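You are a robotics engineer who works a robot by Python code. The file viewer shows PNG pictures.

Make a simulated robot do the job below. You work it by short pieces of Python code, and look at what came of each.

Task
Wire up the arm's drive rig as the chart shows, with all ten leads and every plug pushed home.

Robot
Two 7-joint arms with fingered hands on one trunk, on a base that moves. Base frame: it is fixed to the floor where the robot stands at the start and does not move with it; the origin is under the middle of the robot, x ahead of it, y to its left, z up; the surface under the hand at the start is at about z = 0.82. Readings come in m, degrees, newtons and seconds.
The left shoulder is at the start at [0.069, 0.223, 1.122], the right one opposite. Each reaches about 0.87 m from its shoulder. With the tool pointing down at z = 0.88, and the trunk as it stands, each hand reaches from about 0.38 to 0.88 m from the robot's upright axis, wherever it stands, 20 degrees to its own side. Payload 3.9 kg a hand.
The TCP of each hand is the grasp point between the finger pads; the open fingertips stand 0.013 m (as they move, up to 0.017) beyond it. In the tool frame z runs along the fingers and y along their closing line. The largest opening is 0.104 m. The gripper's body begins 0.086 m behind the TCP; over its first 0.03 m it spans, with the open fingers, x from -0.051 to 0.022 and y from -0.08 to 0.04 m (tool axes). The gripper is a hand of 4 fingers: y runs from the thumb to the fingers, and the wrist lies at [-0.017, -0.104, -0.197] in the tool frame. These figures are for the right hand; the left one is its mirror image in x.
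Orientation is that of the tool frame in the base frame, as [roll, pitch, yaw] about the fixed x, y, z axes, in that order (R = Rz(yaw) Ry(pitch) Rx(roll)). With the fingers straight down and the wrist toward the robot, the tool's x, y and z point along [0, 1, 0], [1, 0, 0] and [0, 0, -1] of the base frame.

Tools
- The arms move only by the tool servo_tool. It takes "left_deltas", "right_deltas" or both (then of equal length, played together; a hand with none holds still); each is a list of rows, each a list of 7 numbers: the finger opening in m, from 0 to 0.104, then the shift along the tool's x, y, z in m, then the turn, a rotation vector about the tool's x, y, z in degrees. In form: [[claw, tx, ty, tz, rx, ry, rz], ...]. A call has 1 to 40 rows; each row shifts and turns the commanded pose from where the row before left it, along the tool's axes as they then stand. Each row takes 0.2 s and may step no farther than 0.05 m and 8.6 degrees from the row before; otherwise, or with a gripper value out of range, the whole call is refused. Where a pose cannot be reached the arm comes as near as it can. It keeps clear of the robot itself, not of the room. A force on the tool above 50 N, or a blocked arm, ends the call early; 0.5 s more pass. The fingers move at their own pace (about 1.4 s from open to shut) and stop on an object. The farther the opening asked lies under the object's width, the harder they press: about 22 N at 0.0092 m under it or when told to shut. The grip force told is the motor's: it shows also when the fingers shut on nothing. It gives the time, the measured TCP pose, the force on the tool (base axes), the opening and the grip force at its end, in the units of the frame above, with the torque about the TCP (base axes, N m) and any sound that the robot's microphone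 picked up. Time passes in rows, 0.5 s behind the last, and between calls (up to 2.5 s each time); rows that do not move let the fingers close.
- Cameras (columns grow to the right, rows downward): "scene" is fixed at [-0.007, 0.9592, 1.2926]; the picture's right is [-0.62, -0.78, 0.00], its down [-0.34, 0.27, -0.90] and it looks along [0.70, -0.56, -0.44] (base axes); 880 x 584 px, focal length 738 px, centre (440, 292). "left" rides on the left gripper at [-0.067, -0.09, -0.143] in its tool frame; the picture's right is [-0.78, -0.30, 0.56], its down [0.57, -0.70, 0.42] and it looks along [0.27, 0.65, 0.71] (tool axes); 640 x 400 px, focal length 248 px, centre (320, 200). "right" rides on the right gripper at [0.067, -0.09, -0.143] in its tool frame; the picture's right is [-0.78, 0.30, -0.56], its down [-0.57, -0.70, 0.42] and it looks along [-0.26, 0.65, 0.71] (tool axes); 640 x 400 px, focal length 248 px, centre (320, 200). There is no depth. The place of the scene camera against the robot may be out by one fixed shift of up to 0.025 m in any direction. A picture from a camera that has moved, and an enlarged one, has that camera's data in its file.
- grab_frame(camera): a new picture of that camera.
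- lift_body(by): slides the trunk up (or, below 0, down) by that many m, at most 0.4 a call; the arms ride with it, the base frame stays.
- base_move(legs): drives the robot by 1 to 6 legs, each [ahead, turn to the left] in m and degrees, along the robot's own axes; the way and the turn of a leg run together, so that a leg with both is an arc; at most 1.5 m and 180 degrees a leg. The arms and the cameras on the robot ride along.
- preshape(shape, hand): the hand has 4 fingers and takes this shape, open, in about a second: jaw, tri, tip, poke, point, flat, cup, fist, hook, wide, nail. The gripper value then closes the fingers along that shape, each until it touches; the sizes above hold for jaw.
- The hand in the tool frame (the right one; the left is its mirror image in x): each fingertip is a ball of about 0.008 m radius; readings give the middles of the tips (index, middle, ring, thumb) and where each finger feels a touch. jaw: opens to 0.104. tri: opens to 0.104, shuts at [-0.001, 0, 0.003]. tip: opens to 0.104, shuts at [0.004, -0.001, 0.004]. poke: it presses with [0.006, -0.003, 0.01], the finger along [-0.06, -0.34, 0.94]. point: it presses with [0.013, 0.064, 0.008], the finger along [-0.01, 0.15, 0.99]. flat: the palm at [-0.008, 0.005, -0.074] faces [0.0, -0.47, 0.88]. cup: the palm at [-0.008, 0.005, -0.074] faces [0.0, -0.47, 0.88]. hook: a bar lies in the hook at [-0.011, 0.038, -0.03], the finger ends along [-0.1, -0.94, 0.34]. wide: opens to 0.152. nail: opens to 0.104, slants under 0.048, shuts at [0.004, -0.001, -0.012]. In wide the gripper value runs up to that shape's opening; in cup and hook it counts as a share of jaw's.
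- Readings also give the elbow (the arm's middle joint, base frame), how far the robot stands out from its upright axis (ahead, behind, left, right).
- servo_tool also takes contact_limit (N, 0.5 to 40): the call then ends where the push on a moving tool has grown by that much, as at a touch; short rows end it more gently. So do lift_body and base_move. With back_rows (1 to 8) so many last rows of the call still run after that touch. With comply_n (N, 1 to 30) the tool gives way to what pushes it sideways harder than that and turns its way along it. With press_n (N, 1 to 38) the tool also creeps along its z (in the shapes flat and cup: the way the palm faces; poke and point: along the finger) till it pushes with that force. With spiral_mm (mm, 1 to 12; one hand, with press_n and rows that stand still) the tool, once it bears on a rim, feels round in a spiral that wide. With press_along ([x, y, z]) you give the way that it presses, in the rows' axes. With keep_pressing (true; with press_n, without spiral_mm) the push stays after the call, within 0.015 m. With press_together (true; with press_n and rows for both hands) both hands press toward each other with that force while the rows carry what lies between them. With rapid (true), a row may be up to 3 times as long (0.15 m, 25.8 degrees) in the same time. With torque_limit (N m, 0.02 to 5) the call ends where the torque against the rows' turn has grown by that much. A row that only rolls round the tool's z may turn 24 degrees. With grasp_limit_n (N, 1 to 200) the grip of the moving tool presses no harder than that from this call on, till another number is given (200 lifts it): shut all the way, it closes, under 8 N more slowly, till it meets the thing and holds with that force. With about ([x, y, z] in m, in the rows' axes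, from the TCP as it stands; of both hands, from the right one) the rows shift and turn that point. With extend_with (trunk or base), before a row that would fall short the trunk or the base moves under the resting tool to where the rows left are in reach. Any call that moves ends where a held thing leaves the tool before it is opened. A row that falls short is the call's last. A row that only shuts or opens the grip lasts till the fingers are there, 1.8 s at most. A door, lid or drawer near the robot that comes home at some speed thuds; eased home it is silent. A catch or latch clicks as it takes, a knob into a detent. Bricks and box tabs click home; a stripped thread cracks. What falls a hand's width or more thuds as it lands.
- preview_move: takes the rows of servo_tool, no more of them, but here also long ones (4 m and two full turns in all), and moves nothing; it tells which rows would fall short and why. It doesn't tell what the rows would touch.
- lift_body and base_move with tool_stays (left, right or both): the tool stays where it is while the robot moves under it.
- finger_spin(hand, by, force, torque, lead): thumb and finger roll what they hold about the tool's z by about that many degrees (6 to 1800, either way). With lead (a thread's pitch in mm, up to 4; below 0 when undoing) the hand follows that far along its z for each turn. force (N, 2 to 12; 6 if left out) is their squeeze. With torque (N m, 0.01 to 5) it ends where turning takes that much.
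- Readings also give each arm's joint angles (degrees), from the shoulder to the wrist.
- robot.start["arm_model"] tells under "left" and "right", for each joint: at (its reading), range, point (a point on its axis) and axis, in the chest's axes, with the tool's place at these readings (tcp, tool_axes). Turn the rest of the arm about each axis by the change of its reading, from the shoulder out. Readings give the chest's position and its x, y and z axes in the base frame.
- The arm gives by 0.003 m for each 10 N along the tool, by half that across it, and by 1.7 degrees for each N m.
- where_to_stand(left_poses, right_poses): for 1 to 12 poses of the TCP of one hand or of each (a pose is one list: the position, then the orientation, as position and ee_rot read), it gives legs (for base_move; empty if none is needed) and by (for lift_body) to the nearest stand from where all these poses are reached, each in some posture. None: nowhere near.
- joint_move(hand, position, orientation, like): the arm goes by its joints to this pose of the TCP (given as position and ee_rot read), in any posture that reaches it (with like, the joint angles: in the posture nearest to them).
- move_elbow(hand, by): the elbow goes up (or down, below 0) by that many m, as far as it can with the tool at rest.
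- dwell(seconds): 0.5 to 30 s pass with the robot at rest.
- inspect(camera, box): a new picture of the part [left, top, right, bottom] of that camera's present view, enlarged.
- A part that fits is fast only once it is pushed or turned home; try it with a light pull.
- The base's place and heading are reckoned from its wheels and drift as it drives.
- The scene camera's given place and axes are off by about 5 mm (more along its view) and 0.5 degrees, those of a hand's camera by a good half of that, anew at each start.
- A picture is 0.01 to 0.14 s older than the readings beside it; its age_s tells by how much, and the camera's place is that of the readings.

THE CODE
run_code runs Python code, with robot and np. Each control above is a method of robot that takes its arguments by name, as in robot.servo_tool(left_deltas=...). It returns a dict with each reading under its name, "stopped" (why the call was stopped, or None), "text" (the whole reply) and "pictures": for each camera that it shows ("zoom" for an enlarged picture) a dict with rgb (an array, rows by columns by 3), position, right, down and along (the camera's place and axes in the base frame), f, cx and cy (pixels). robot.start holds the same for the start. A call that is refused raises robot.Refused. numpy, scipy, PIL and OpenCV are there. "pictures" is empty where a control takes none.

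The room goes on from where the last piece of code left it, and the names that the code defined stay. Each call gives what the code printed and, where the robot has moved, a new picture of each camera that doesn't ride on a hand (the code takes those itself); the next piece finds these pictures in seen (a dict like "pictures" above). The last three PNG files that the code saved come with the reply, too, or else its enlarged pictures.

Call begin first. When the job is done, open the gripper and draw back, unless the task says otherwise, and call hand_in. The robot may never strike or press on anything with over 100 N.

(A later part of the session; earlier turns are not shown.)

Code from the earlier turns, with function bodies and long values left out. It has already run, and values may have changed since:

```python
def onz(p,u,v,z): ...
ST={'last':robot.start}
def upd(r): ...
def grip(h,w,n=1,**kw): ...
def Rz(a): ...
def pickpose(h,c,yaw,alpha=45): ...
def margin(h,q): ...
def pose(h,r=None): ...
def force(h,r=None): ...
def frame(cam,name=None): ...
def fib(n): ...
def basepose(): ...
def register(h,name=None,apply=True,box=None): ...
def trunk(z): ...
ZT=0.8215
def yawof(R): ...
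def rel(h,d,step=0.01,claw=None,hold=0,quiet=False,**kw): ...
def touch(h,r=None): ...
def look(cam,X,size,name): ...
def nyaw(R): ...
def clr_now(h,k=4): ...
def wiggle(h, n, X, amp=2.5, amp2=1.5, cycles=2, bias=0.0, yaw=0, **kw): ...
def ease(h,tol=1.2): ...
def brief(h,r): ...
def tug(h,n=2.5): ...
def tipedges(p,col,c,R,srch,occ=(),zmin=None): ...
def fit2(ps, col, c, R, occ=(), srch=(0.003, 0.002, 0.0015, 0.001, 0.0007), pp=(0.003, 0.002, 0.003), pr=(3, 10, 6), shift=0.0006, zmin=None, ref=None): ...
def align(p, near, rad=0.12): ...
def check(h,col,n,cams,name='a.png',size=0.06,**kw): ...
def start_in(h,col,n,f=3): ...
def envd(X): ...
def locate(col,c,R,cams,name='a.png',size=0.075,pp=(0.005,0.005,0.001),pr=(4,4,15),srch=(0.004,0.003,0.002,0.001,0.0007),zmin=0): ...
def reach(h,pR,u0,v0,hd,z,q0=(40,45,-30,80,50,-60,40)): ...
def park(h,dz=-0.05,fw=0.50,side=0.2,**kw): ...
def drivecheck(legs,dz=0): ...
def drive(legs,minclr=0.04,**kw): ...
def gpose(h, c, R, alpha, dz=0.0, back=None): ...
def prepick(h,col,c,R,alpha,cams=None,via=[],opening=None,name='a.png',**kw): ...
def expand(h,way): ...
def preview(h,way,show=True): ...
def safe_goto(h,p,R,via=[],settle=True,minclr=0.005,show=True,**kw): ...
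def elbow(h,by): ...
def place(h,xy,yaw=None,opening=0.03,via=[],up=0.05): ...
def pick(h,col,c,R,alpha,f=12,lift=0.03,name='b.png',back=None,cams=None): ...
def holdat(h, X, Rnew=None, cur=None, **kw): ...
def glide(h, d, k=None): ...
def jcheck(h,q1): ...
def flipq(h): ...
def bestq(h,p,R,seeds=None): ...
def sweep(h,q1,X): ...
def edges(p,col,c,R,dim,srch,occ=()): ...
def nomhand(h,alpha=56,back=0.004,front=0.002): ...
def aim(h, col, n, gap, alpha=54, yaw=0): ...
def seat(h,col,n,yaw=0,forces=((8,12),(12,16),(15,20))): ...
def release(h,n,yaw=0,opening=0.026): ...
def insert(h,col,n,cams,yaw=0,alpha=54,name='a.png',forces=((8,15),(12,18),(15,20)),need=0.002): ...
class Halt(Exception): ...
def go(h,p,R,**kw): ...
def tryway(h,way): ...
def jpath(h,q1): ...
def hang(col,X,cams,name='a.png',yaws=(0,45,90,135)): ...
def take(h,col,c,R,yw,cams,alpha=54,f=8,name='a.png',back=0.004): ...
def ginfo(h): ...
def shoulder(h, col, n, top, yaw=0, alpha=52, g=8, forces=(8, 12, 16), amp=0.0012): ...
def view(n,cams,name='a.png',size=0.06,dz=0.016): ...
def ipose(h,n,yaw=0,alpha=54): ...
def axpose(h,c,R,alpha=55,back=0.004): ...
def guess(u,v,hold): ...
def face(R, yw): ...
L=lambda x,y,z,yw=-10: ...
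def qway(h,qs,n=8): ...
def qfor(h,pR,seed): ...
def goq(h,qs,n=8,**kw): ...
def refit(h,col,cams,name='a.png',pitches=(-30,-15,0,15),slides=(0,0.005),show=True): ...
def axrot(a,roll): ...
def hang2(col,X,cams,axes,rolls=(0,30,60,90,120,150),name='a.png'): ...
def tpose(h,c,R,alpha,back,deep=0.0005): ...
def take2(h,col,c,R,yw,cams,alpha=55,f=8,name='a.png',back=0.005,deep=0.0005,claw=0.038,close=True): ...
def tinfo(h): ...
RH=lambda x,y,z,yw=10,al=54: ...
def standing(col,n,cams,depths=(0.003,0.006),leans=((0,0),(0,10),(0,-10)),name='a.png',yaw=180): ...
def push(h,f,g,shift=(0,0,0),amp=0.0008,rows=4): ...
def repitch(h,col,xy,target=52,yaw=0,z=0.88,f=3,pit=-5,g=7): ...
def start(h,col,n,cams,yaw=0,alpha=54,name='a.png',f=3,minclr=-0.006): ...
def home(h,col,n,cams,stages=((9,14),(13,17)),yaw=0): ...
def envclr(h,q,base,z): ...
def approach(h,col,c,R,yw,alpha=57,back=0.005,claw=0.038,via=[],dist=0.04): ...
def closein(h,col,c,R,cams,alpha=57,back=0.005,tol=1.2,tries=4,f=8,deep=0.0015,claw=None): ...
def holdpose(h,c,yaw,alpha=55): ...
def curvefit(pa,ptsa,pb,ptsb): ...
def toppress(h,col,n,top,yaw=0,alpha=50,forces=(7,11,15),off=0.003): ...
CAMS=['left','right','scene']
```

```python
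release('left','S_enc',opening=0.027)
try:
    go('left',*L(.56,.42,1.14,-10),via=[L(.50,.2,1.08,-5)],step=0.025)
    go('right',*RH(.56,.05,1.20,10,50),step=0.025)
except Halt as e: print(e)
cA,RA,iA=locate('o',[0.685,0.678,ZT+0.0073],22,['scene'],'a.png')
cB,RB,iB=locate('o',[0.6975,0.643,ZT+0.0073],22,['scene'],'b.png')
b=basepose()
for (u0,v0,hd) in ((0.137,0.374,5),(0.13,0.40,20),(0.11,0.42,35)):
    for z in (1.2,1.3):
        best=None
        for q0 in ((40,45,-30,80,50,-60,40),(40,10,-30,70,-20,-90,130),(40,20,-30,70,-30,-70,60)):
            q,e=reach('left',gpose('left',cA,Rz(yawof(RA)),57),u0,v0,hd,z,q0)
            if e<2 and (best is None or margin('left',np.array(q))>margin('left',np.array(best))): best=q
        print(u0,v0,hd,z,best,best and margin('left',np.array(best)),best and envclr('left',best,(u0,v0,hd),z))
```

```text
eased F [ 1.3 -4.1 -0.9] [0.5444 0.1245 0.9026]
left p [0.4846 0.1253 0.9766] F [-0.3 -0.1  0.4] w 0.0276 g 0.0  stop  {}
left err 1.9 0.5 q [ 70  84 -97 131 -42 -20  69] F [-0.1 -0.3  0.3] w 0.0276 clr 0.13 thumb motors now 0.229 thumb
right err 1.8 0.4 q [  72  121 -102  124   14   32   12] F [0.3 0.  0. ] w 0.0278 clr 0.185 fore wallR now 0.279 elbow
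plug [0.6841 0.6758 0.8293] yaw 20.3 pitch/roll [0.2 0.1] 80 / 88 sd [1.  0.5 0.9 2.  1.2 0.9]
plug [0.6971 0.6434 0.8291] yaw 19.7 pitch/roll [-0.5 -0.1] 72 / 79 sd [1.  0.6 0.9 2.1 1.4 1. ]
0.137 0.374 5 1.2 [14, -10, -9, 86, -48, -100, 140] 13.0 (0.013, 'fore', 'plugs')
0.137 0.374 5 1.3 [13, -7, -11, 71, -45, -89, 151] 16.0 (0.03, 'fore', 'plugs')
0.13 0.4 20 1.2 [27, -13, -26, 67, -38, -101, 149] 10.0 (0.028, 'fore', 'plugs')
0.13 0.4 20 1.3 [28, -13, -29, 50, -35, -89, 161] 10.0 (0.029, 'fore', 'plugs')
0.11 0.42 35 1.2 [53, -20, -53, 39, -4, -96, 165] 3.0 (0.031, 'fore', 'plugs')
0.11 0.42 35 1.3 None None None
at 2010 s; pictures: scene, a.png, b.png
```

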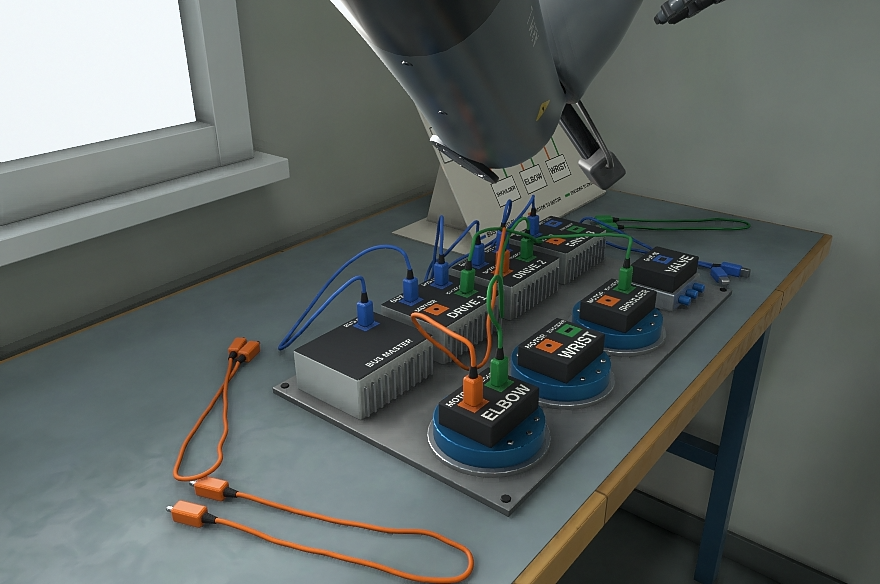

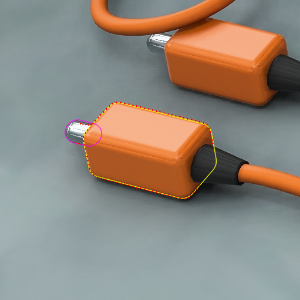

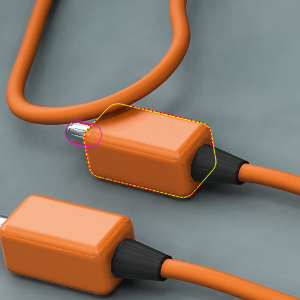

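```python
R0_=Rz(yawof(RA))
try:
    q=qfor('left',pickpose('left',[0.62,0.66,1.05],-120,85),(45,60,-60,110,70,-50,30));print(q.round())
    goq('left',[q],step=0.025,claw=0.022)
    trunk(1.27)
    print(tryway('left',[gpose('left',cA,R0_,-85,0.05),gpose('left',cA,R0_,-85,0.0),gpose('left',cA+[-0.04,0.04,0],Rz(-40),-85,0.0)]))
except Halt as e: print(e)
```

```text
[ 33.  86. -51. 117.  61. -41.  40.]
left err 2.0 0.4 q [  93   90 -122  118   55  -21   58] F [-0.2  0.1  0.5] w 0.0235 clr 0.227 wrist pole now 0.226 wrist
chest [0.0541 0.3705 1.2715] None
left hand would fall short: row 16, 17, 18 (row 16: the arm is stretched; short by 0.005 m and 6.0 degrees; the last pose is in reach with the trunk moved by -0.05 m; with extend_with the robot looks  (np.float64(0.051), 'thumb', 'table') [  59.   32.  -44.   19.   92.  -94. -120.]
False
at 2016 s; pictures: scene
```

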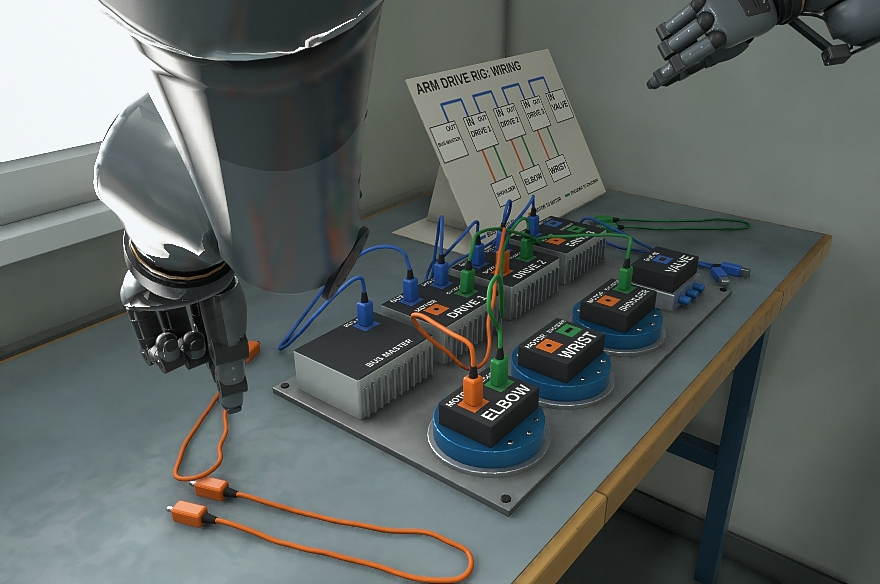

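```python
try:
    drive([[0.08,0]]);register('left')
    ok=tryway('left',[gpose('left',cA,R0_,-85,0.05),gpose('left',cA,R0_,-85,0.0),gpose('left',cA+[-0.06,0.03,0],Rz(-32),-85,0.0)])
    if ok:
        out=prepick('left','o',cA,R0_,-85,opening=0.022,step=0.02)
        if out:
            c,R=out;pick('left','o',c,Rz(yawof(R)),-85,f=10,back=0.002,lift=0.02);ginfo('left')
except Halt as e: print(e)
```

```text
base [ 0.1368  0.3689 -0.2029] None clr (np.float64(0.197), 'left thumb', 'table') []
too few []
every row is in reach (np.float64(0.051), 'thumb', 'table') [  58.   68.  -85.   77.  132.  -66. -102.]
left err 2.2 0.2 q [ 66  75 -92  87 131 -35 -53] F [ 0.2  0.1 -0. ] w 0.0235 clr 0.101 thumb table now 0.101 thumb
plug [0.6827 0.6755 0.8293] yaw 20.6 pitch/roll [-0.7  2.4] 84 / 93 sd [0.2 0.1 0.4 1.2 1.6 0.7]
down True tips z 0.0092 0.0102 off [0.5 0.7 1.9] []
left p [0.6865 0.6769 0.8331] F [ 0.2 -0.4  2.4] w 0.0133 g 10.2 i--t stop  {}
left p [0.6849 0.6771 0.8514] F [ 0.1  0.5 -1. ] w 0.0123 g 9.3 i--t stop  {}
tip [0.6831 0.6774 0.8505] axis [ 0.964  0.259 -0.062] nyaw -13.9 42 / 43 sd [0.9 0.5 1.5 2.6 2.4 1.2] shift [] align []
left alpha 91.4 side tilt 5.5 normal vs closing 2.2 pinch in plug [-2.4 -1.2 -2.1]
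at 2029 s; pictures: scene, a.png, b.png
```

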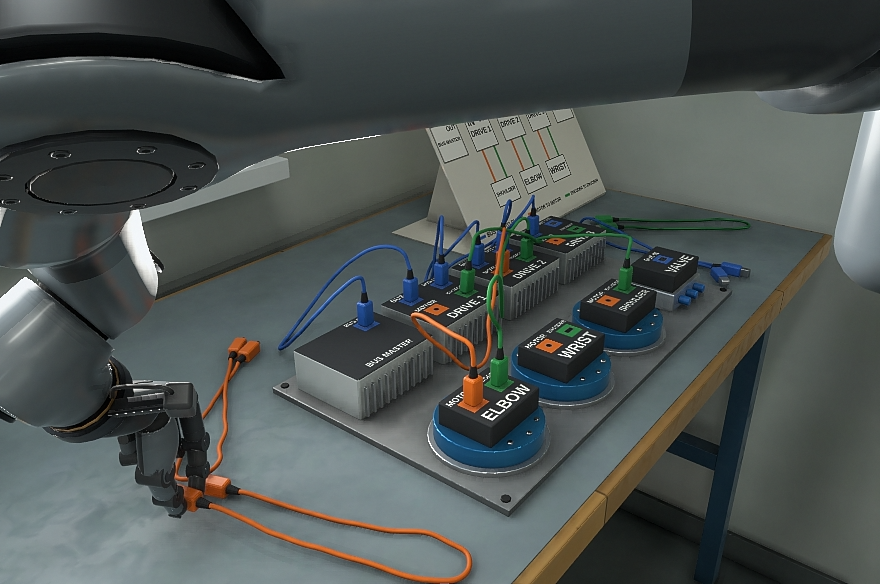

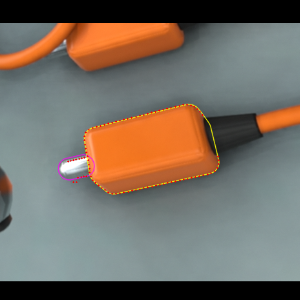

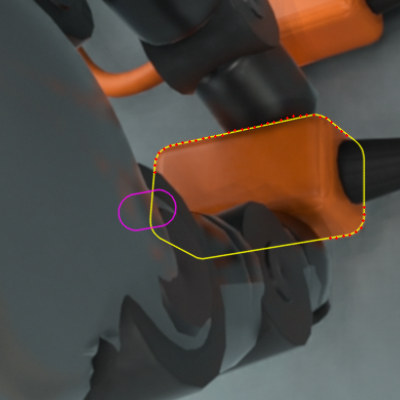

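```python
r=place('left',(0.635,0.735),-42,opening=0.024,up=0.07)
if r:
    cA,RA,iA=locate('o',[0.635,0.735,ZT+0.0073],-42,['left'],'a.png')
    frame('left','b.png')
```

```text
left err 0.3 0.2 q [  54   66  -79   67  133  -75 -112] F [0.2 0.2 0.1] w 0.0124 clr 0.059 thumb table now 0.061 thumb
left p [0.6361 0.7331 0.833 ] F [0.  0.  0.5] w 0.0126 g 10.0 i--t stop stopped in row 9 (left hand): the force on the tool changed by as much as was asked; the commanded pose now li {}
left p [0.635  0.7331 0.8329] F [-0.2 -0.1  0.6] w 0.0244 g 0.0 ---t stop  {}
left p [0.6358 0.7334 0.9029] F [-0.5  0.  -0.3] w 0.024 g 0.0  stop  {}
plug [0.642  0.7346 0.8289] yaw -24.6 pitch/roll [-0.7  0.2] 18 / 31 sd [0.3 0.5 0.9 3.  3.3 1.5]
at 2038 s; pictures: scene, a.png, b.png
```

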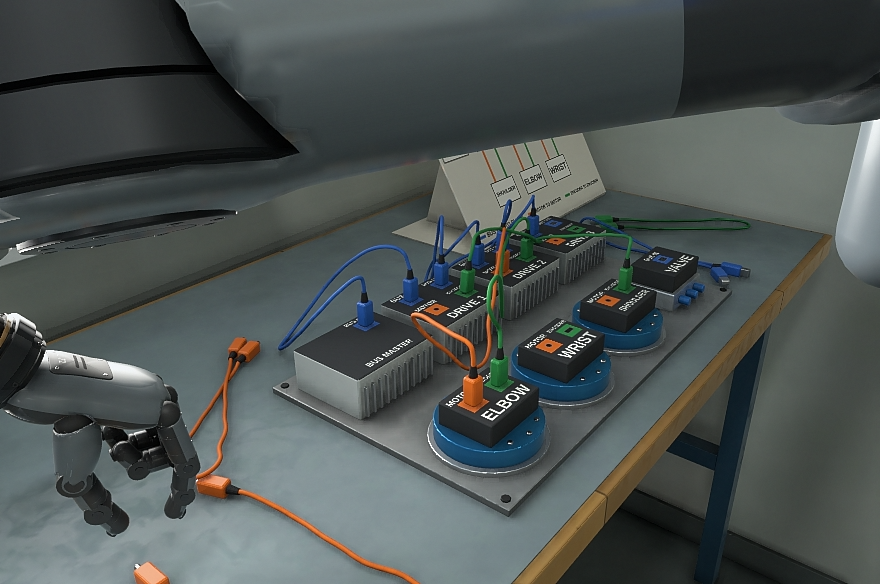

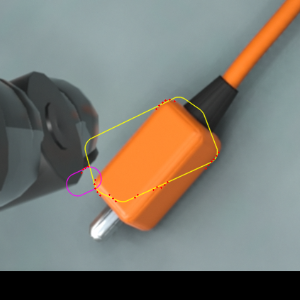

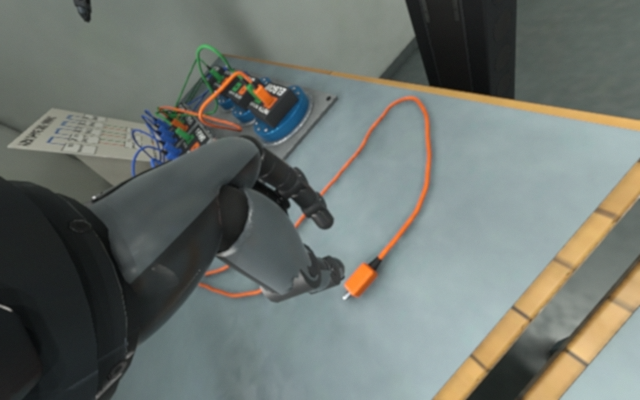

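```python
pl=frame('left');A=onz(pl,360,280,ZT+0.0073);A2=onz(pl,345,297,ZT+0.0073);ya=np.degrees(np.arctan2(*(A2-A)[1::-1]));print(A,ya)
cA,RA,iA=locate('o',A,ya,['left'],'a.png',pr=(4,8,10))
b=basepose()
for z in (1.27,1.35):
    for q0 in ((40,45,-30,80,50,-60,40),(40,10,-30,70,-20,-90,130),(40,20,-30,70,-30,-70,60)):
        q,e=reach('left',gpose('left',cA,Rz(yawof(RA)),57),*b,z,q0);print(z,q,e,margin('left',np.array(q)),envclr('left',q,b,z))
```

```text
[0.6439 0.738  0.8288] -0.5040253951871922
plug [0.6432 0.7388 0.8291] yaw -1.0 pitch/roll [-1.6  4.2] 81 / 88 sd [0.2 0.4 0.8 2.1 2.2 1.2]
1.27 [-8, 7, -7, 101, -32, -79, 126] 0 30.0 (0.042, 'rmcp', 'table')
1.27 [-8, 6, -7, 101, -33, -78, 125] 0 29.0 (0.043, 'rmcp', 'table')
1.27 [-8, 2, -4, 100, -35, -77, 123] 0 25.0 (0.036, 'rmcp', 'table')
1.35 [-7, 4, -6, 86, -37, -67, 133] 0 27.0 (0.042, 'rmcp', 'table')
1.35 [-7, 5, -7, 86, -36, -67, 134] 0 28.0 (0.041, 'rmcp', 'table')
1.35 [-7, 2, -4, 86, -38, -65, 131] 0 25.0 (0.042, 'rmcp', 'table')
at 2038 s; pictures: a.png
```

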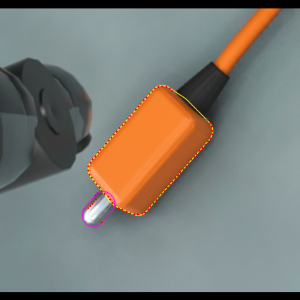

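```python
try:
    rel('left',[-0.03,-0.03,0.08],step=0.02,quiet=True)
    trunk(1.33)
    q1=qfor('left',pickpose('left',[0.62,0.68,1.02],-110,80),(35,65,-50,105,60,-45,40))
    q2=qfor('left',pickpose('left',[0.62,0.70,1.0],-50,65),(5,40,-20,110,10,-65,90))
    q3=qfor('left',gpose('left',cA+[-0.03,0,0],Rz(yawof(RA)),57,0.10),(-7,4,-6,100,-37,-75,130))
    print(q1.round(),q2.round(),q3.round())
    way=qway('left',[q1,q2,q3],5);print(np.array([w[0] for w in way]).round(2)[1::2])
    go('left',*way[-1],via=way[:-1],step=0.025,claw=0.023)
    out=prepick('left','o',cA,Rz(yawof(RA)),57,step=0.015)
except Halt as e: print(e)
clr_now('left')
```

```text
chest [0.1377 0.3708 1.3276] None
[  6. 101. -36. 130.  50. -30.  62.] [-16.  41.  -8. 130.   9. -78.  93.] [-13.   1.  -5. 112. -36. -82. 118.]
[[0.6  0.76 0.99]
 [0.62 0.74 1.  ]
 [0.63 0.65 1.01]
 [0.64 0.64 1.01]
 [0.62 0.7  1.  ]
 [0.63 0.74 0.98]
 [0.61 0.75 0.95]]
left err 2.6 0.3 q [  3  65 -45 121   9 -91 173] F [-0.2  0.1 -0.2] w 0.0235 clr 0.113 wrist pole now 0.143 rmcp
left err 1.5 0.3 q [ -4  50 -38 110  -3 -87 164] F [0.3 0.2 0.1] w 0.0235 clr 0.092 rmcp table now 0.091 rmcp
plug [0.6421 0.736  0.8291] yaw -0.1 pitch/roll [-0.7 -1.9] 86 / 94 sd [0.1 0.1 0.4 1.1 1.6 0.6]
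[(np.float64(0.091), 'rmcp', 'table'), (np.float64(0.095), 'thumb', 'table'), (np.float64(0.097), 'palm', 'table'), (np.float64(0.123), 'mcp', 'table')]
at 2052 s; pictures: scene, a.png
```

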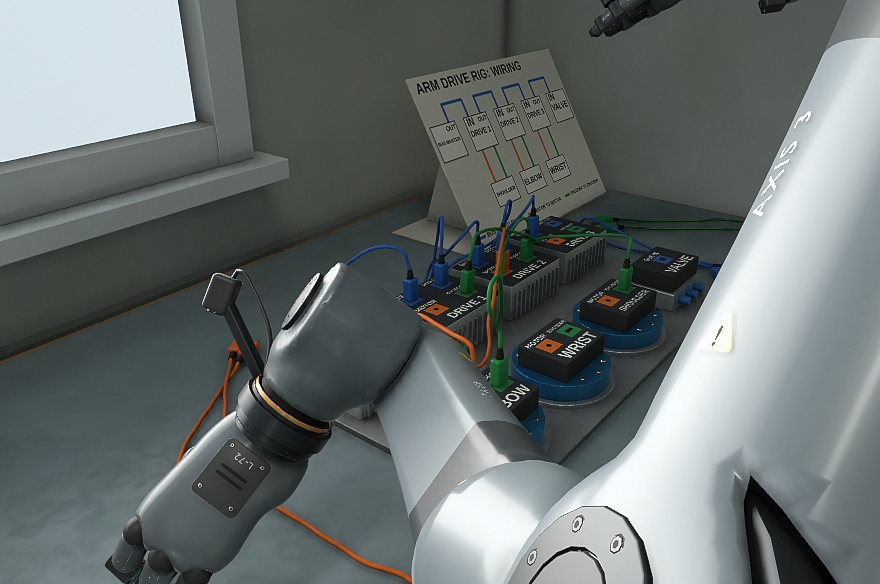

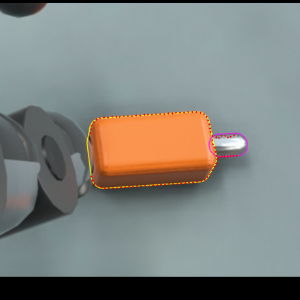

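```python
elbow('left',-0.05);clr_now('left',3)
c,R=out
c,R,_=locate('o',c,R,['left'],None,pp=(0.004,0.004,0.0004),pr=(2,2,8))
pick('left','o',c,Rz(yawof(R)),57,f=10,back=0.005);ginfo('left');tinfo('left')
```

```text
elbow [0.1807 0.7378 1.0798] [-10  33 -24 107 -16 -85 148] None
[(np.float64(0.091), 'rmcp', 'table'), (np.float64(0.094), 'thumb', 'table'), (np.float64(0.097), 'palm', 'table')]
plug [0.6421 0.7357 0.829 ] yaw -0.0 pitch/roll [-1.1 -2.5] 83 / 94 sd [0.1 0.1 0.4 1.1 1.7 0.6]
down True tips z 0.0083 0.0118 off [0.7 1.2 2.5] []
left p [0.6315 0.7359 0.832 ] F [-0.1  0.8  2.5] w 0.009 g 6.2 i--t stop  {}
left p [0.6316 0.7358 0.8604] F [0.1 0.2 0. ] w 0.0107 g 5.3 i--t stop  {}
left p [0.6319 0.7358 0.8605] F [-0.   0.3 -0.1] w 0.0079 g 7.8 i--t stop  {}
tip [0.6424 0.7348 0.8575] axis [ 1.    -0.019 -0.008] nyaw 76.5 54 / 62 sd [0.2 0.6 1.4 2.3 2.2 1.1] shift [] align []
left alpha 56.8 side tilt -1.5 normal vs closing 1.9 pinch in plug [-5.4  0.8  2.5]
contacts in plug [array([-4.9,  8. ,  1.5]), array([-5.1, -5.9,  2.4])]
at 2062 s; pictures: scene, b.png
```

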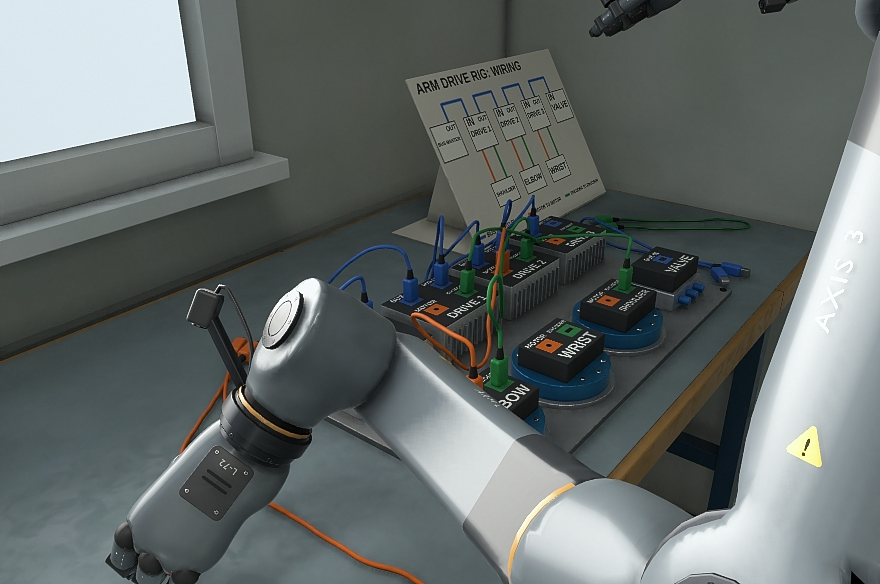

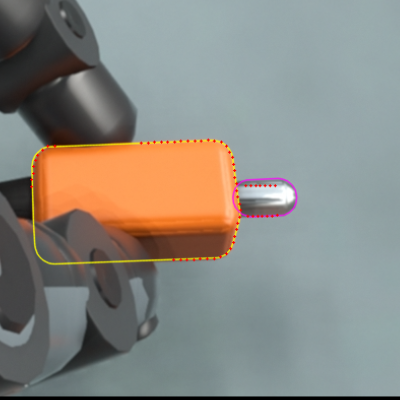

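```python
p0,R0=pose('left')
w1=(p0+[-0.01,-0.02,0.15],R0)
for way in ([w1],[w1,holdpose('left',[0.66,0.66,1.20],-5)],[w1,holdpose('left',[0.66,0.66,1.20],-5),holdpose('left',[0.68,0.66,1.32],-5)],[w1,holdpose('left',[0.66,0.66,1.20],-5),holdpose('left',[0.68,0.66,1.32],-5),holdpose('left',[0.76,0.38,1.46],-20)]):
    tryway('left',way)
```

```text
every row is in reach (np.float64(0.108), 'rmcp', 'table') [  -3.   30.  -19.  122.  -13. -106.  138.]
every row is in reach (np.float64(0.108), 'rmcp', 'table') [ -2.  76. -38. 113. -87. -76. 163.]
every row is in reach (np.float64(0.108), 'rmcp', 'table') [ -2.  89. -25. 124. -69. -71. 157.]
every row is in reach (np.float64(0.108), 'rmcp', 'table') [ 52.  43. -47. 110. -53. -57. 116.]
at 2062 s; pictures: scene
```

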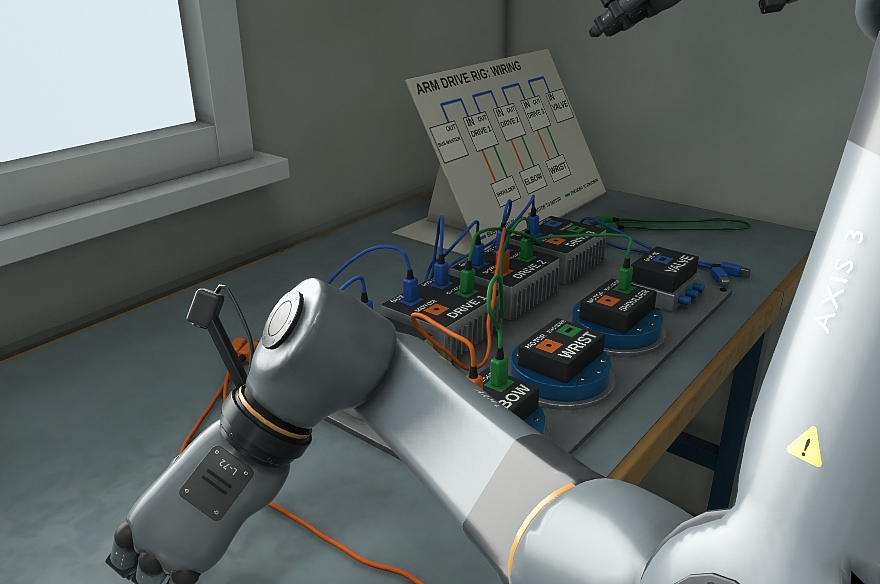

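```python
try:
    go('left',*holdpose('left',[0.66,0.66,1.20],-5),via=[w1],step=0.012)
    go('left',*holdpose('left',[0.68,0.64,1.30],-10),step=0.007)
    look('scene',[0.70,0.6,0.9],440,'a.png')
    trunk(1.45)
except Halt as e: print(e)
print(pose('left')[0],touch('left'))
```

```text
left err 2.7 0.5 q [ -3  76 -37 113 -88 -76 163] F [ 0.3  0.2 -0.5] w 0.0098 clr 0.108 rmcp table now 0.194 fore
left err 3.2 0.5 q [  0  86 -28 122 -76 -68 161] F [ 0.  -0.1 -0.4] w 0.0093 clr 0.213 fore table now 0.253 fore
chest [0.1362 0.3699 1.4498] None
[0.679  0.6433 1.423 ] [[-0.0065, 0.0057, 0.0038], None, None, [-0.0016, -0.008, 0.0022]]
at 2077 s; pictures: scene, a.png
```

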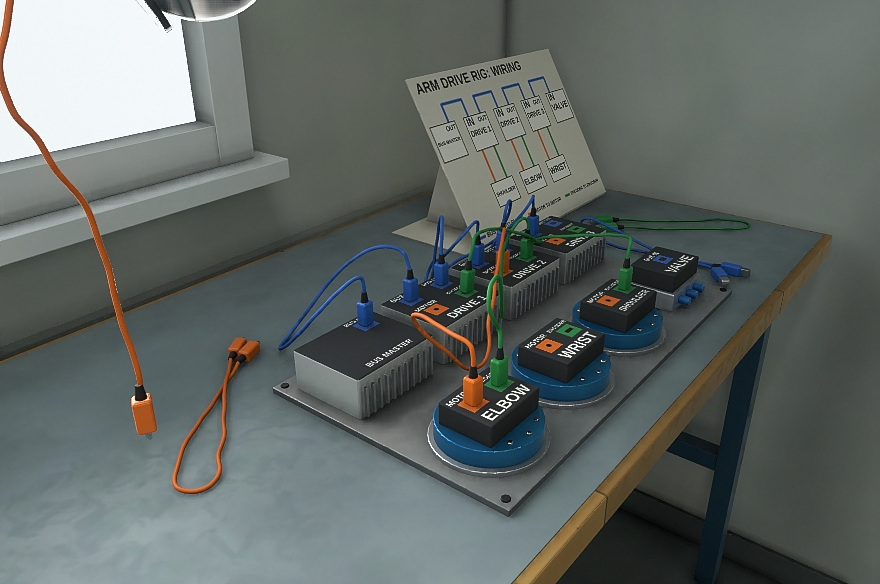

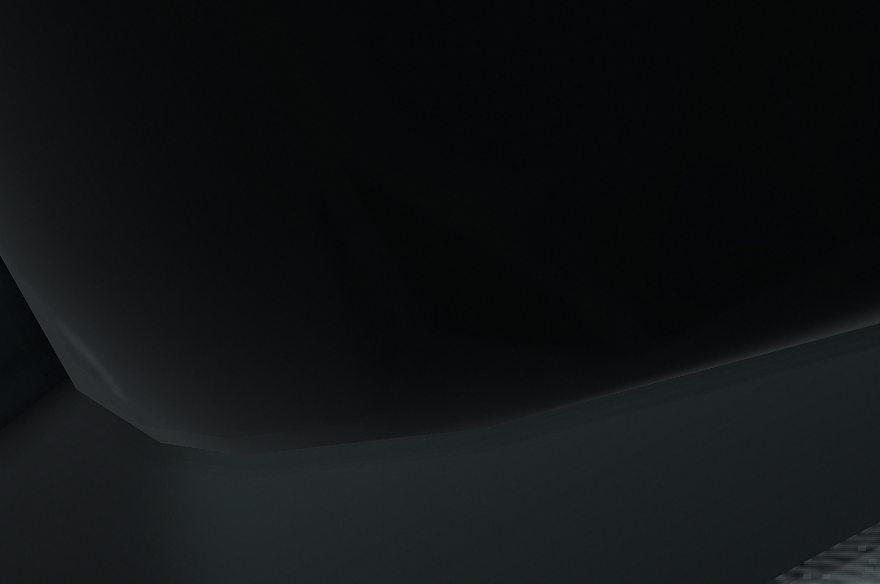

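```python
p0,R0=pose('left')
tryway('left',[(p0+[0.07,-0.05,0.15],R0)]);tryway('left',[(p0+[0.07,-0.05,0.15],R0),(p0+[0.08,-0.31,0.16],R0)])
glide('left',[0.07,-0.05,0.15]);print(ST['last']['left_joint angles'])
drive([[-0.08,0]])
glide('left',[0.01,-0.26,0.01])
print(pose('left')[0],ST['last']['left_joint angles'])
try:
    go('right',*RH(.56,.12,1.16,10,42),step=0.025,claw=0.04);register('right')
    q=qfor('right',RH(.60,.31,1.15,15),(20,53,-53,118,24,-14,-32));print(q.round());goq('right',[q],step=0.025,claw=0.04)
except Halt as e: print(e)
upd(robot.dwell(seconds=15.0))
frame('right','b.png')
res=hang('o',[0.67,0.36,1.10],['right','scene'],yaws=(0,30,60))
```

```text
every row is in reach (np.float64(0.247), 'fore', 'pole') [ 29.  77. -30. 119. -52. -53. 136.]
every row is in reach (np.float64(0.203), 'cam', 'other rmcp') [ 62.  32. -56. 102. -53. -73. 107.]
[29.1, 76.5, -29.6, 119.6, -52.0, -53.6, 136.0]
base [ 0.056   0.3693 -0.4029] None clr (np.float64(0.277), 'right elbow', 'wallR') []
[0.6791 0.3332 1.583 ] [61.1, 30.8, -55.0, 101.8, -53.9, -71.9, 106.9]
right err 2.1 0.3 q [  60  101 -101  128   47   15  -24] F [0.3 0.1 0.1] w 0.0381 clr 0.204 palm other cam now 0.258 thumb
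register right 4 shift mm [0.1 0.2 0.6] yaw 0.11 max res 0.2
[ 19.  59. -53. 121.  24. -12. -28.]
right err 1.3 0.2 q [ 16  55 -48 122  33 -16 -40] F [ 0.1 -0.1 -0.4] w 0.0381 clr 0.125 palm other fore now 0.255 cam
tri [0.7129 0.3729 1.1079] [0.0002 0.0002]
[(10, 122, 176, 67), (10, 124, 176, 71), (67, 148, 188, 106)]
hang [0.7123 0.3747 1.1079] [-0.02  0.   -1.  ] nyaw 67
at 2113 s; pictures: scene, b.png, a.png
```

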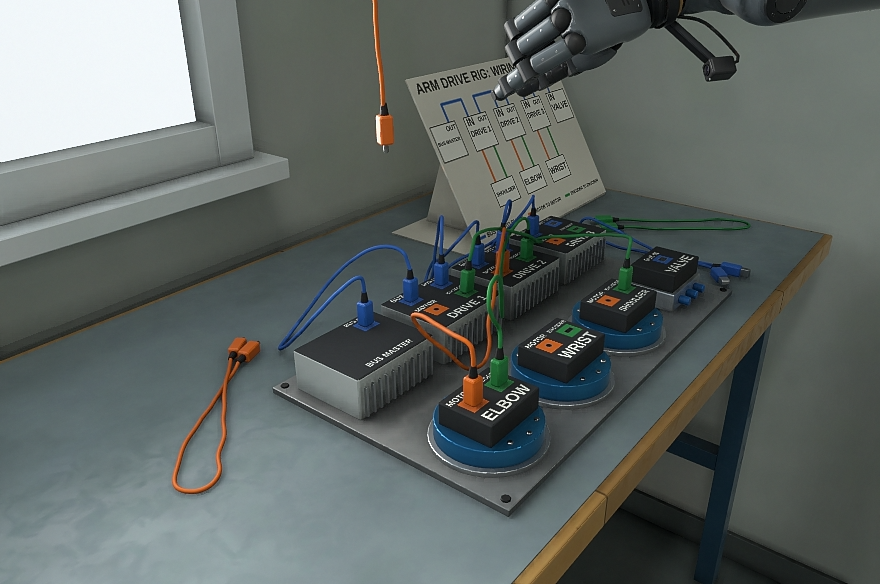

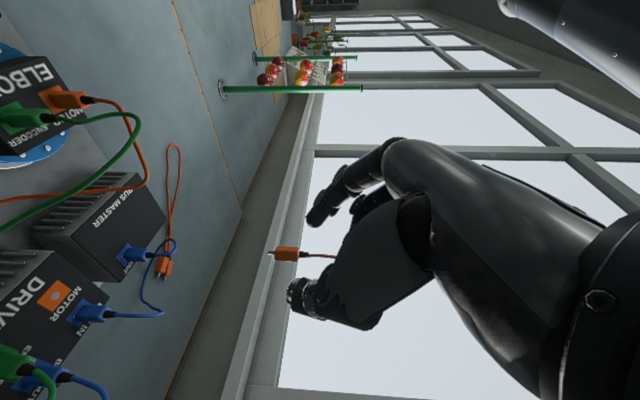

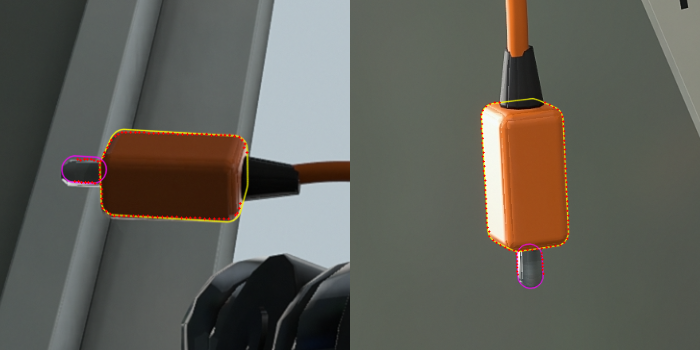

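```python
try:
    c,R=approach('right','o',*res,-25,back=0.006,claw=0.034)
    c,R,info=locate('o',c,R,['right','scene'],'c.png',pp=(0.003,0.003,0.003),pr=(10,5,5));print(nyaw(R))
    out=closein('right','o',c,R,['right','scene'],alpha=56,back=0.006,claw=0.026,deep=0.0008)
except Halt as e: print(e)
```

```text
right err 2.8 0.1 q [ 20   9 -43  84 -37 -36   5] F [-0.1  0.3  0.5] w 0.0339 clr 0.106 wrist other fore now 0.189 cam
plug [0.7175 0.3751 1.1095] yaw -179.0 pitch/roll [-76.   6.] 91 / 125 sd [0.8 0.1 0.2 0.5 0.9 1.6]
154.64537731195253
plug [0.7248 0.3711 1.1087] yaw 178.9 pitch/roll [-89.5   0.2] 159 / 164 sd [0.7 0.1 0.3 0.5 0.6 1.1]
off [ 0.3  1.9 -7.3]
plug [0.7271 0.37   1.1091] yaw -64.5 pitch/roll [-88.8   0.6] 163 / 177 sd [0.7 0.1 0.2 0.4 0.6 0.9]
off [-1.  -0.1 -1.6]
plug [0.7263 0.3661 1.1079] yaw -34.5 pitch/roll [-85.9   0.9] 69 / 78 sd [1.2 0.8 0.4 2.3 2.2 2. ]
off [ 1.9  4.3 -1. ]
plug [0.731  0.3638 1.1073] yaw -45.8 pitch/roll [-88.1   0.4] 144 / 171 sd [0.6 0.1 0.1 0.3 0.5 1.2]
off [ 0.3 -1.1 -4. ]
at 2138 s; pictures: scene, c.png, b.png
```

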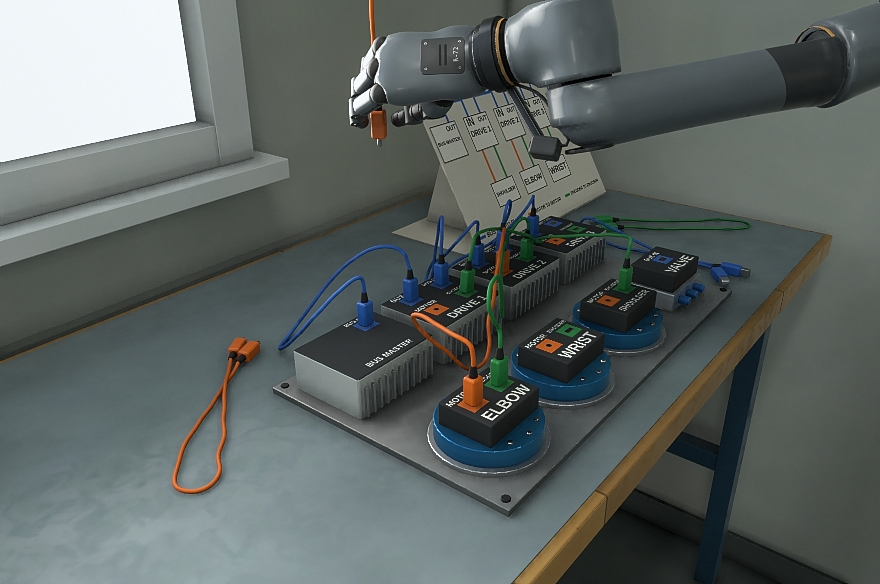

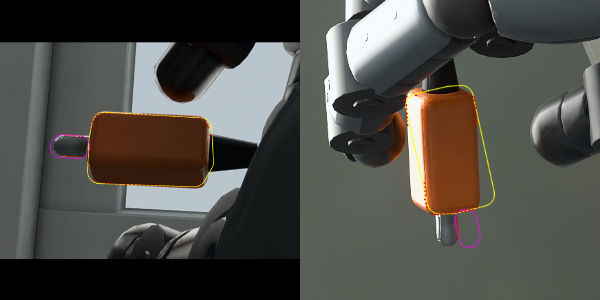

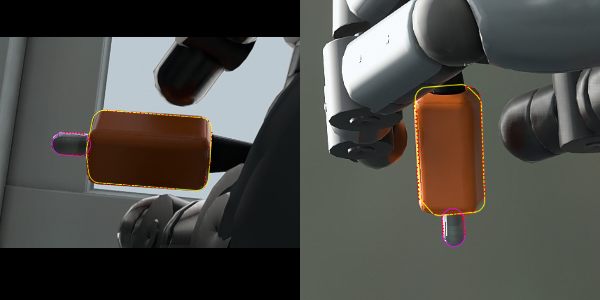

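```python
c,R=out
rel('right',R[:,2]*[1,1,0]*0.04,step=0.004,quiet=True,claw=0.034)
try: go('right',*RH(.66,.375,1.15,-10),step=0.01)
except Halt as e: print(e)
upd(robot.dwell(seconds=8.0))
res=hang2('o',[0.713,0.374,1.108],['right','scene'],[(0,0,-1)],rolls=(0,22,45,67))
```

```text
right err 0.9 0.2 q [ 26  32 -56 104 -19 -38   9] F [-0.4  0.   0.1] w 0.0344 clr 0.079 wrist other fore now 0.244 cam
tri [0.7371 0.353  1.1072] [0.0004 0.0004]
[(164, 135, 159, 111), (164, 134, 158, 110), (113, 95, 127, 63), (110, 154, 187, 118)]
hang [0.7352 0.3528 1.108 ] axis [ 0.01 -0.03 -1.  ] wide [ 0.94  0.35 -0.  ] normal [ 0.35 -0.94  0.03]
at 2154 s; pictures: scene, a.png
```

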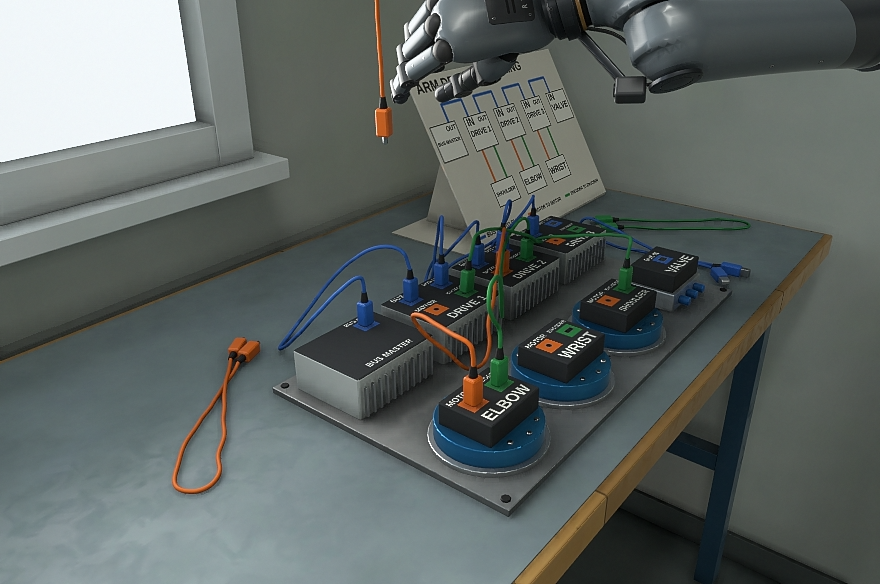

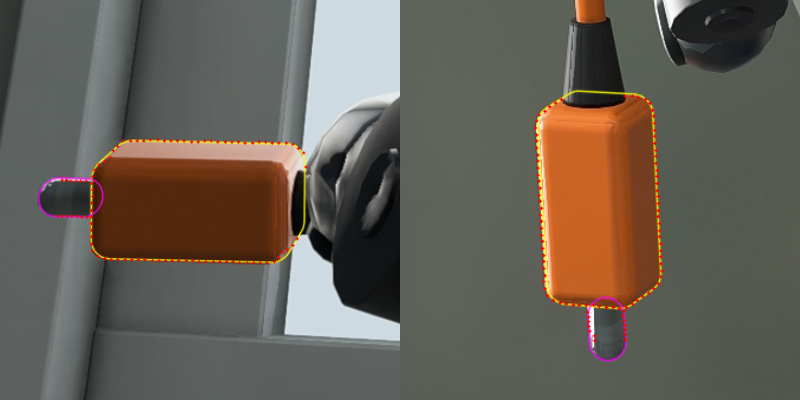

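```python
refit('left','o',['left'],'c.png',pitches=(-20,-10,0,10,20),slides=(0,));tinfo('left')
try:
    c,R=approach('right','o',*res,20,back=0.006,claw=0.034)
    c,R,info=locate('o',c,R,['right','scene'],None,pp=(0.003,0.003,0.003),pr=(10,5,5));print(nyaw(R))
    out=closein('right','o',c,R,['right','scene'],alpha=57,back=0.006,claw=0.026,deep=0.0008,tol=1.5)
except Halt as e: print(e)
```

```text
[3, 0, 0, 3, 0]
left alpha 85.2 side tilt 8.1 normal vs closing 1.5 pinch in plug [-2.  -1.   0.5]
contacts in plug [array([-0.9,  7. ,  0.3]), array([-3.2, -8. , -0.3])]
right err 1.9 0.2 q [ 45  43 -71  79  -1  12   3] F [ 0.3  0.5 -0.3] w 0.0344 clr 0.171 wrist other fore now 0.201 thumb
plug [0.7348 0.3512 1.1081] yaw -78.2 pitch/roll [-88.2   1.8] 76 / 106 sd [0.5 0.4 0.2 0.7 0.7 3.6]
-169.01892102859674
plug [0.7374 0.3503 1.1053] yaw -46.3 pitch/roll [-84.7   4.5] 69 / 109 sd [0.5 0.3 0.2 0.5 0.7 3.6]
off [ 1.6  1.4 -2.3]
plug [0.7378 0.3485 1.1056] yaw -80.6 pitch/roll [-88.5   1.5] 79 / 98 sd [0.5 0.3 0.1 0.8 0.8 3.6]
off [-0.2  2.7 -0.2]
right p [0.7374 0.3515 1.1164] F [-0.   0.1  0.1] w 0.0 g 6.2 i--t stop  {}
tip [0.7347 0.3515 1.1067] axis [ 0.027 -0.05  -0.998] nyaw -160.2 67 / 87 sd [1.9 1.2 0.4 2.6 3.4 2.8] shift [ 0.  -0.3] align []
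right alpha 58.8 side tilt 1.2 normal vs closing -8.6 pinch in plug [-4.5  1.6 -3.2]
contacts in plug [array([-8.6, -8.6,  4.7]), array([-12.8,  10.8,  15.9])]
at 2174 s; pictures: scene, c.png, b.png, a.png
```

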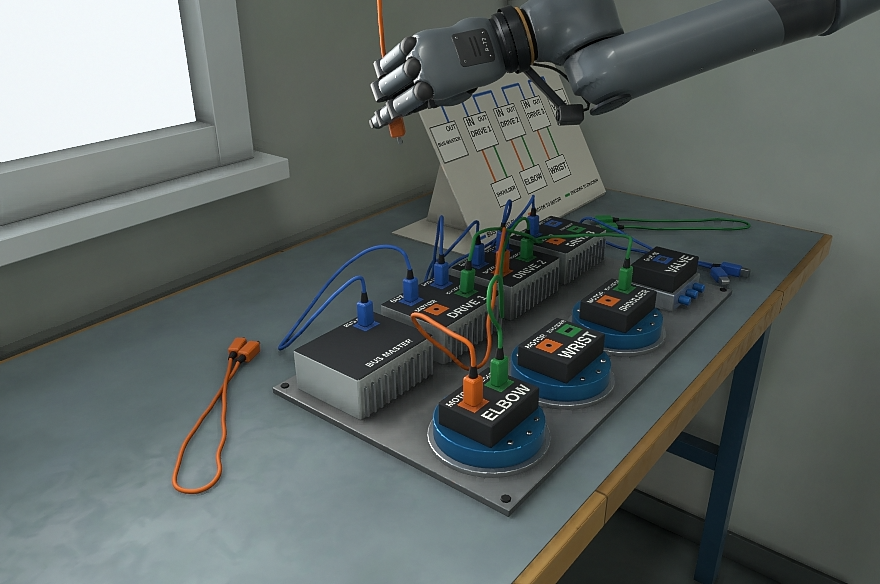

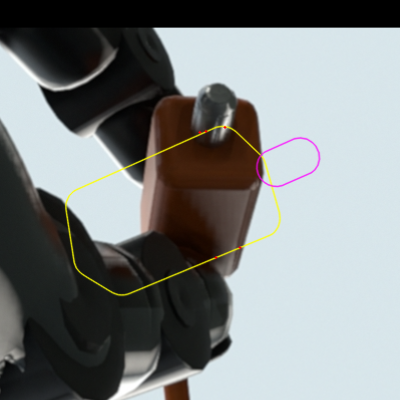

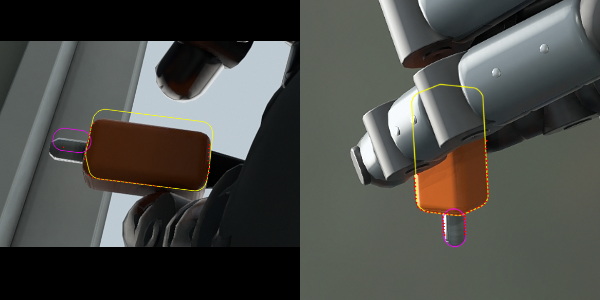

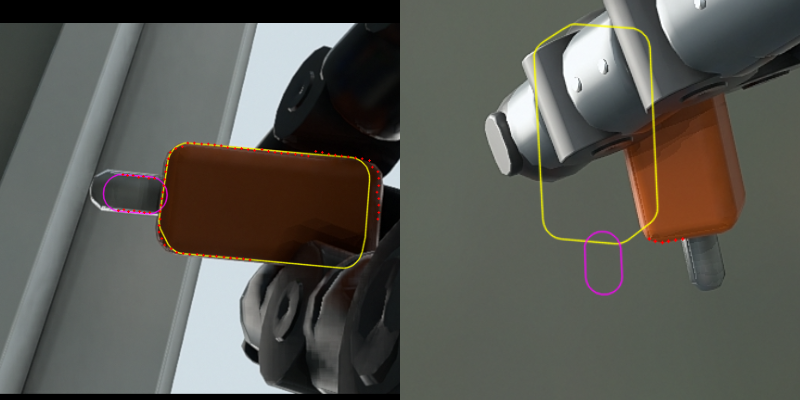

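```python
frame('left','a.png');frame('right','b.png')
r=ST['last']
for h in ('left','right'): print(h,touch(h),r[h+'_fingertips'][0],r[h+'_fingertips'][3],r[h+'_grip_width'],r[h+'_grasp_force'],force(h))
look('left',pose('left')[0],140,'c.png')
```

```text
left [[-0.0064, 0.007, 0.004], None, None, [-0.0025, -0.0079, 0.0037]] [-0.0078, 0.0123, 0.0047] [-0.0001, -0.0133, 0.0034] 0.0083 7.1 [ 0.0607  0.0362 -0.48  ]
right [[0.0076, 0.0069, -0.007], None, None, [0.0025, -0.0133, -0.016]] [0.0071, 0.0071, 0.0037] [-0.001, -0.0122, 0.0033] 0.0 6.2 [-0.0313  0.0801  0.15  ]
at 2174 s; pictures: a.png, b.png, c.png
```

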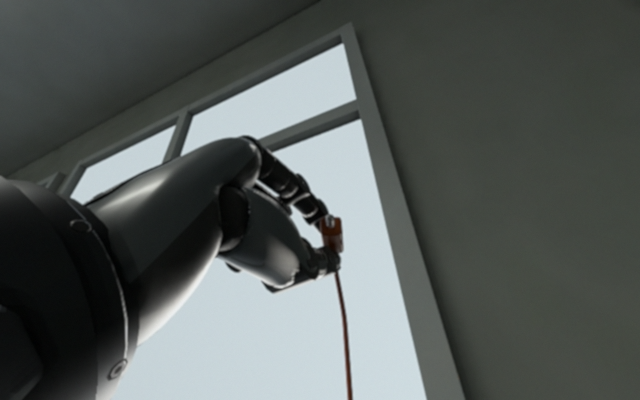

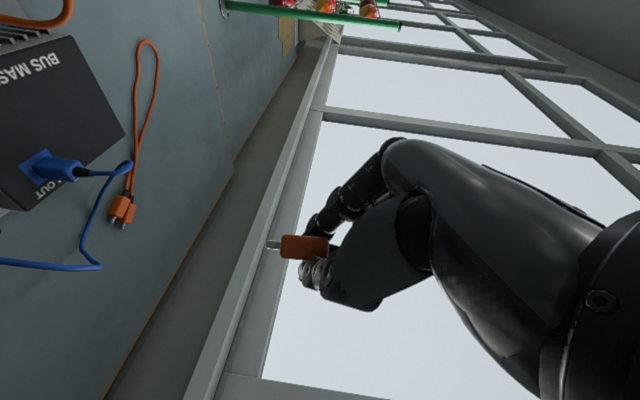

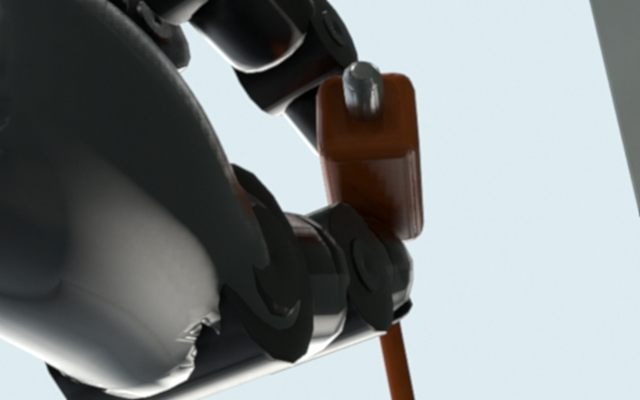

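```python
grip('left',0,1,grasp_limit_n=12,quiet=True)
grip('right',0.034,3,quiet=True)
try: go('right',*RH(.69,.345,1.14,15),step=0.005)
except Halt as e: print(e)
upd(robot.dwell(seconds=10.0))
res=hang2('o',[0.737,0.35,1.106],['right','scene'],[(0,0,-1)],rolls=(0,22,45,67))
```

```text
right err 1.1 0.3 q [ 41  51 -68  96  -1  -1   6] F [-0.2  0.  -0. ] w 0.035 clr 0.135 wrist other fore now 0.234 cam
tri [0.7438 0.3399 1.1084] [0.0014 0.0014]
[(4, 137, 146, 128), (4, 136, 146, 126), (3, 136, 146, 126), (94, 135, 146, 124)]
hang [0.7449 0.3395 1.1102] axis [ 0.   -0.04 -1.  ] wide [-0.07  1.   -0.04] normal [ 1.    0.07 -0.  ]
at 2190 s; pictures: scene, a.png
```

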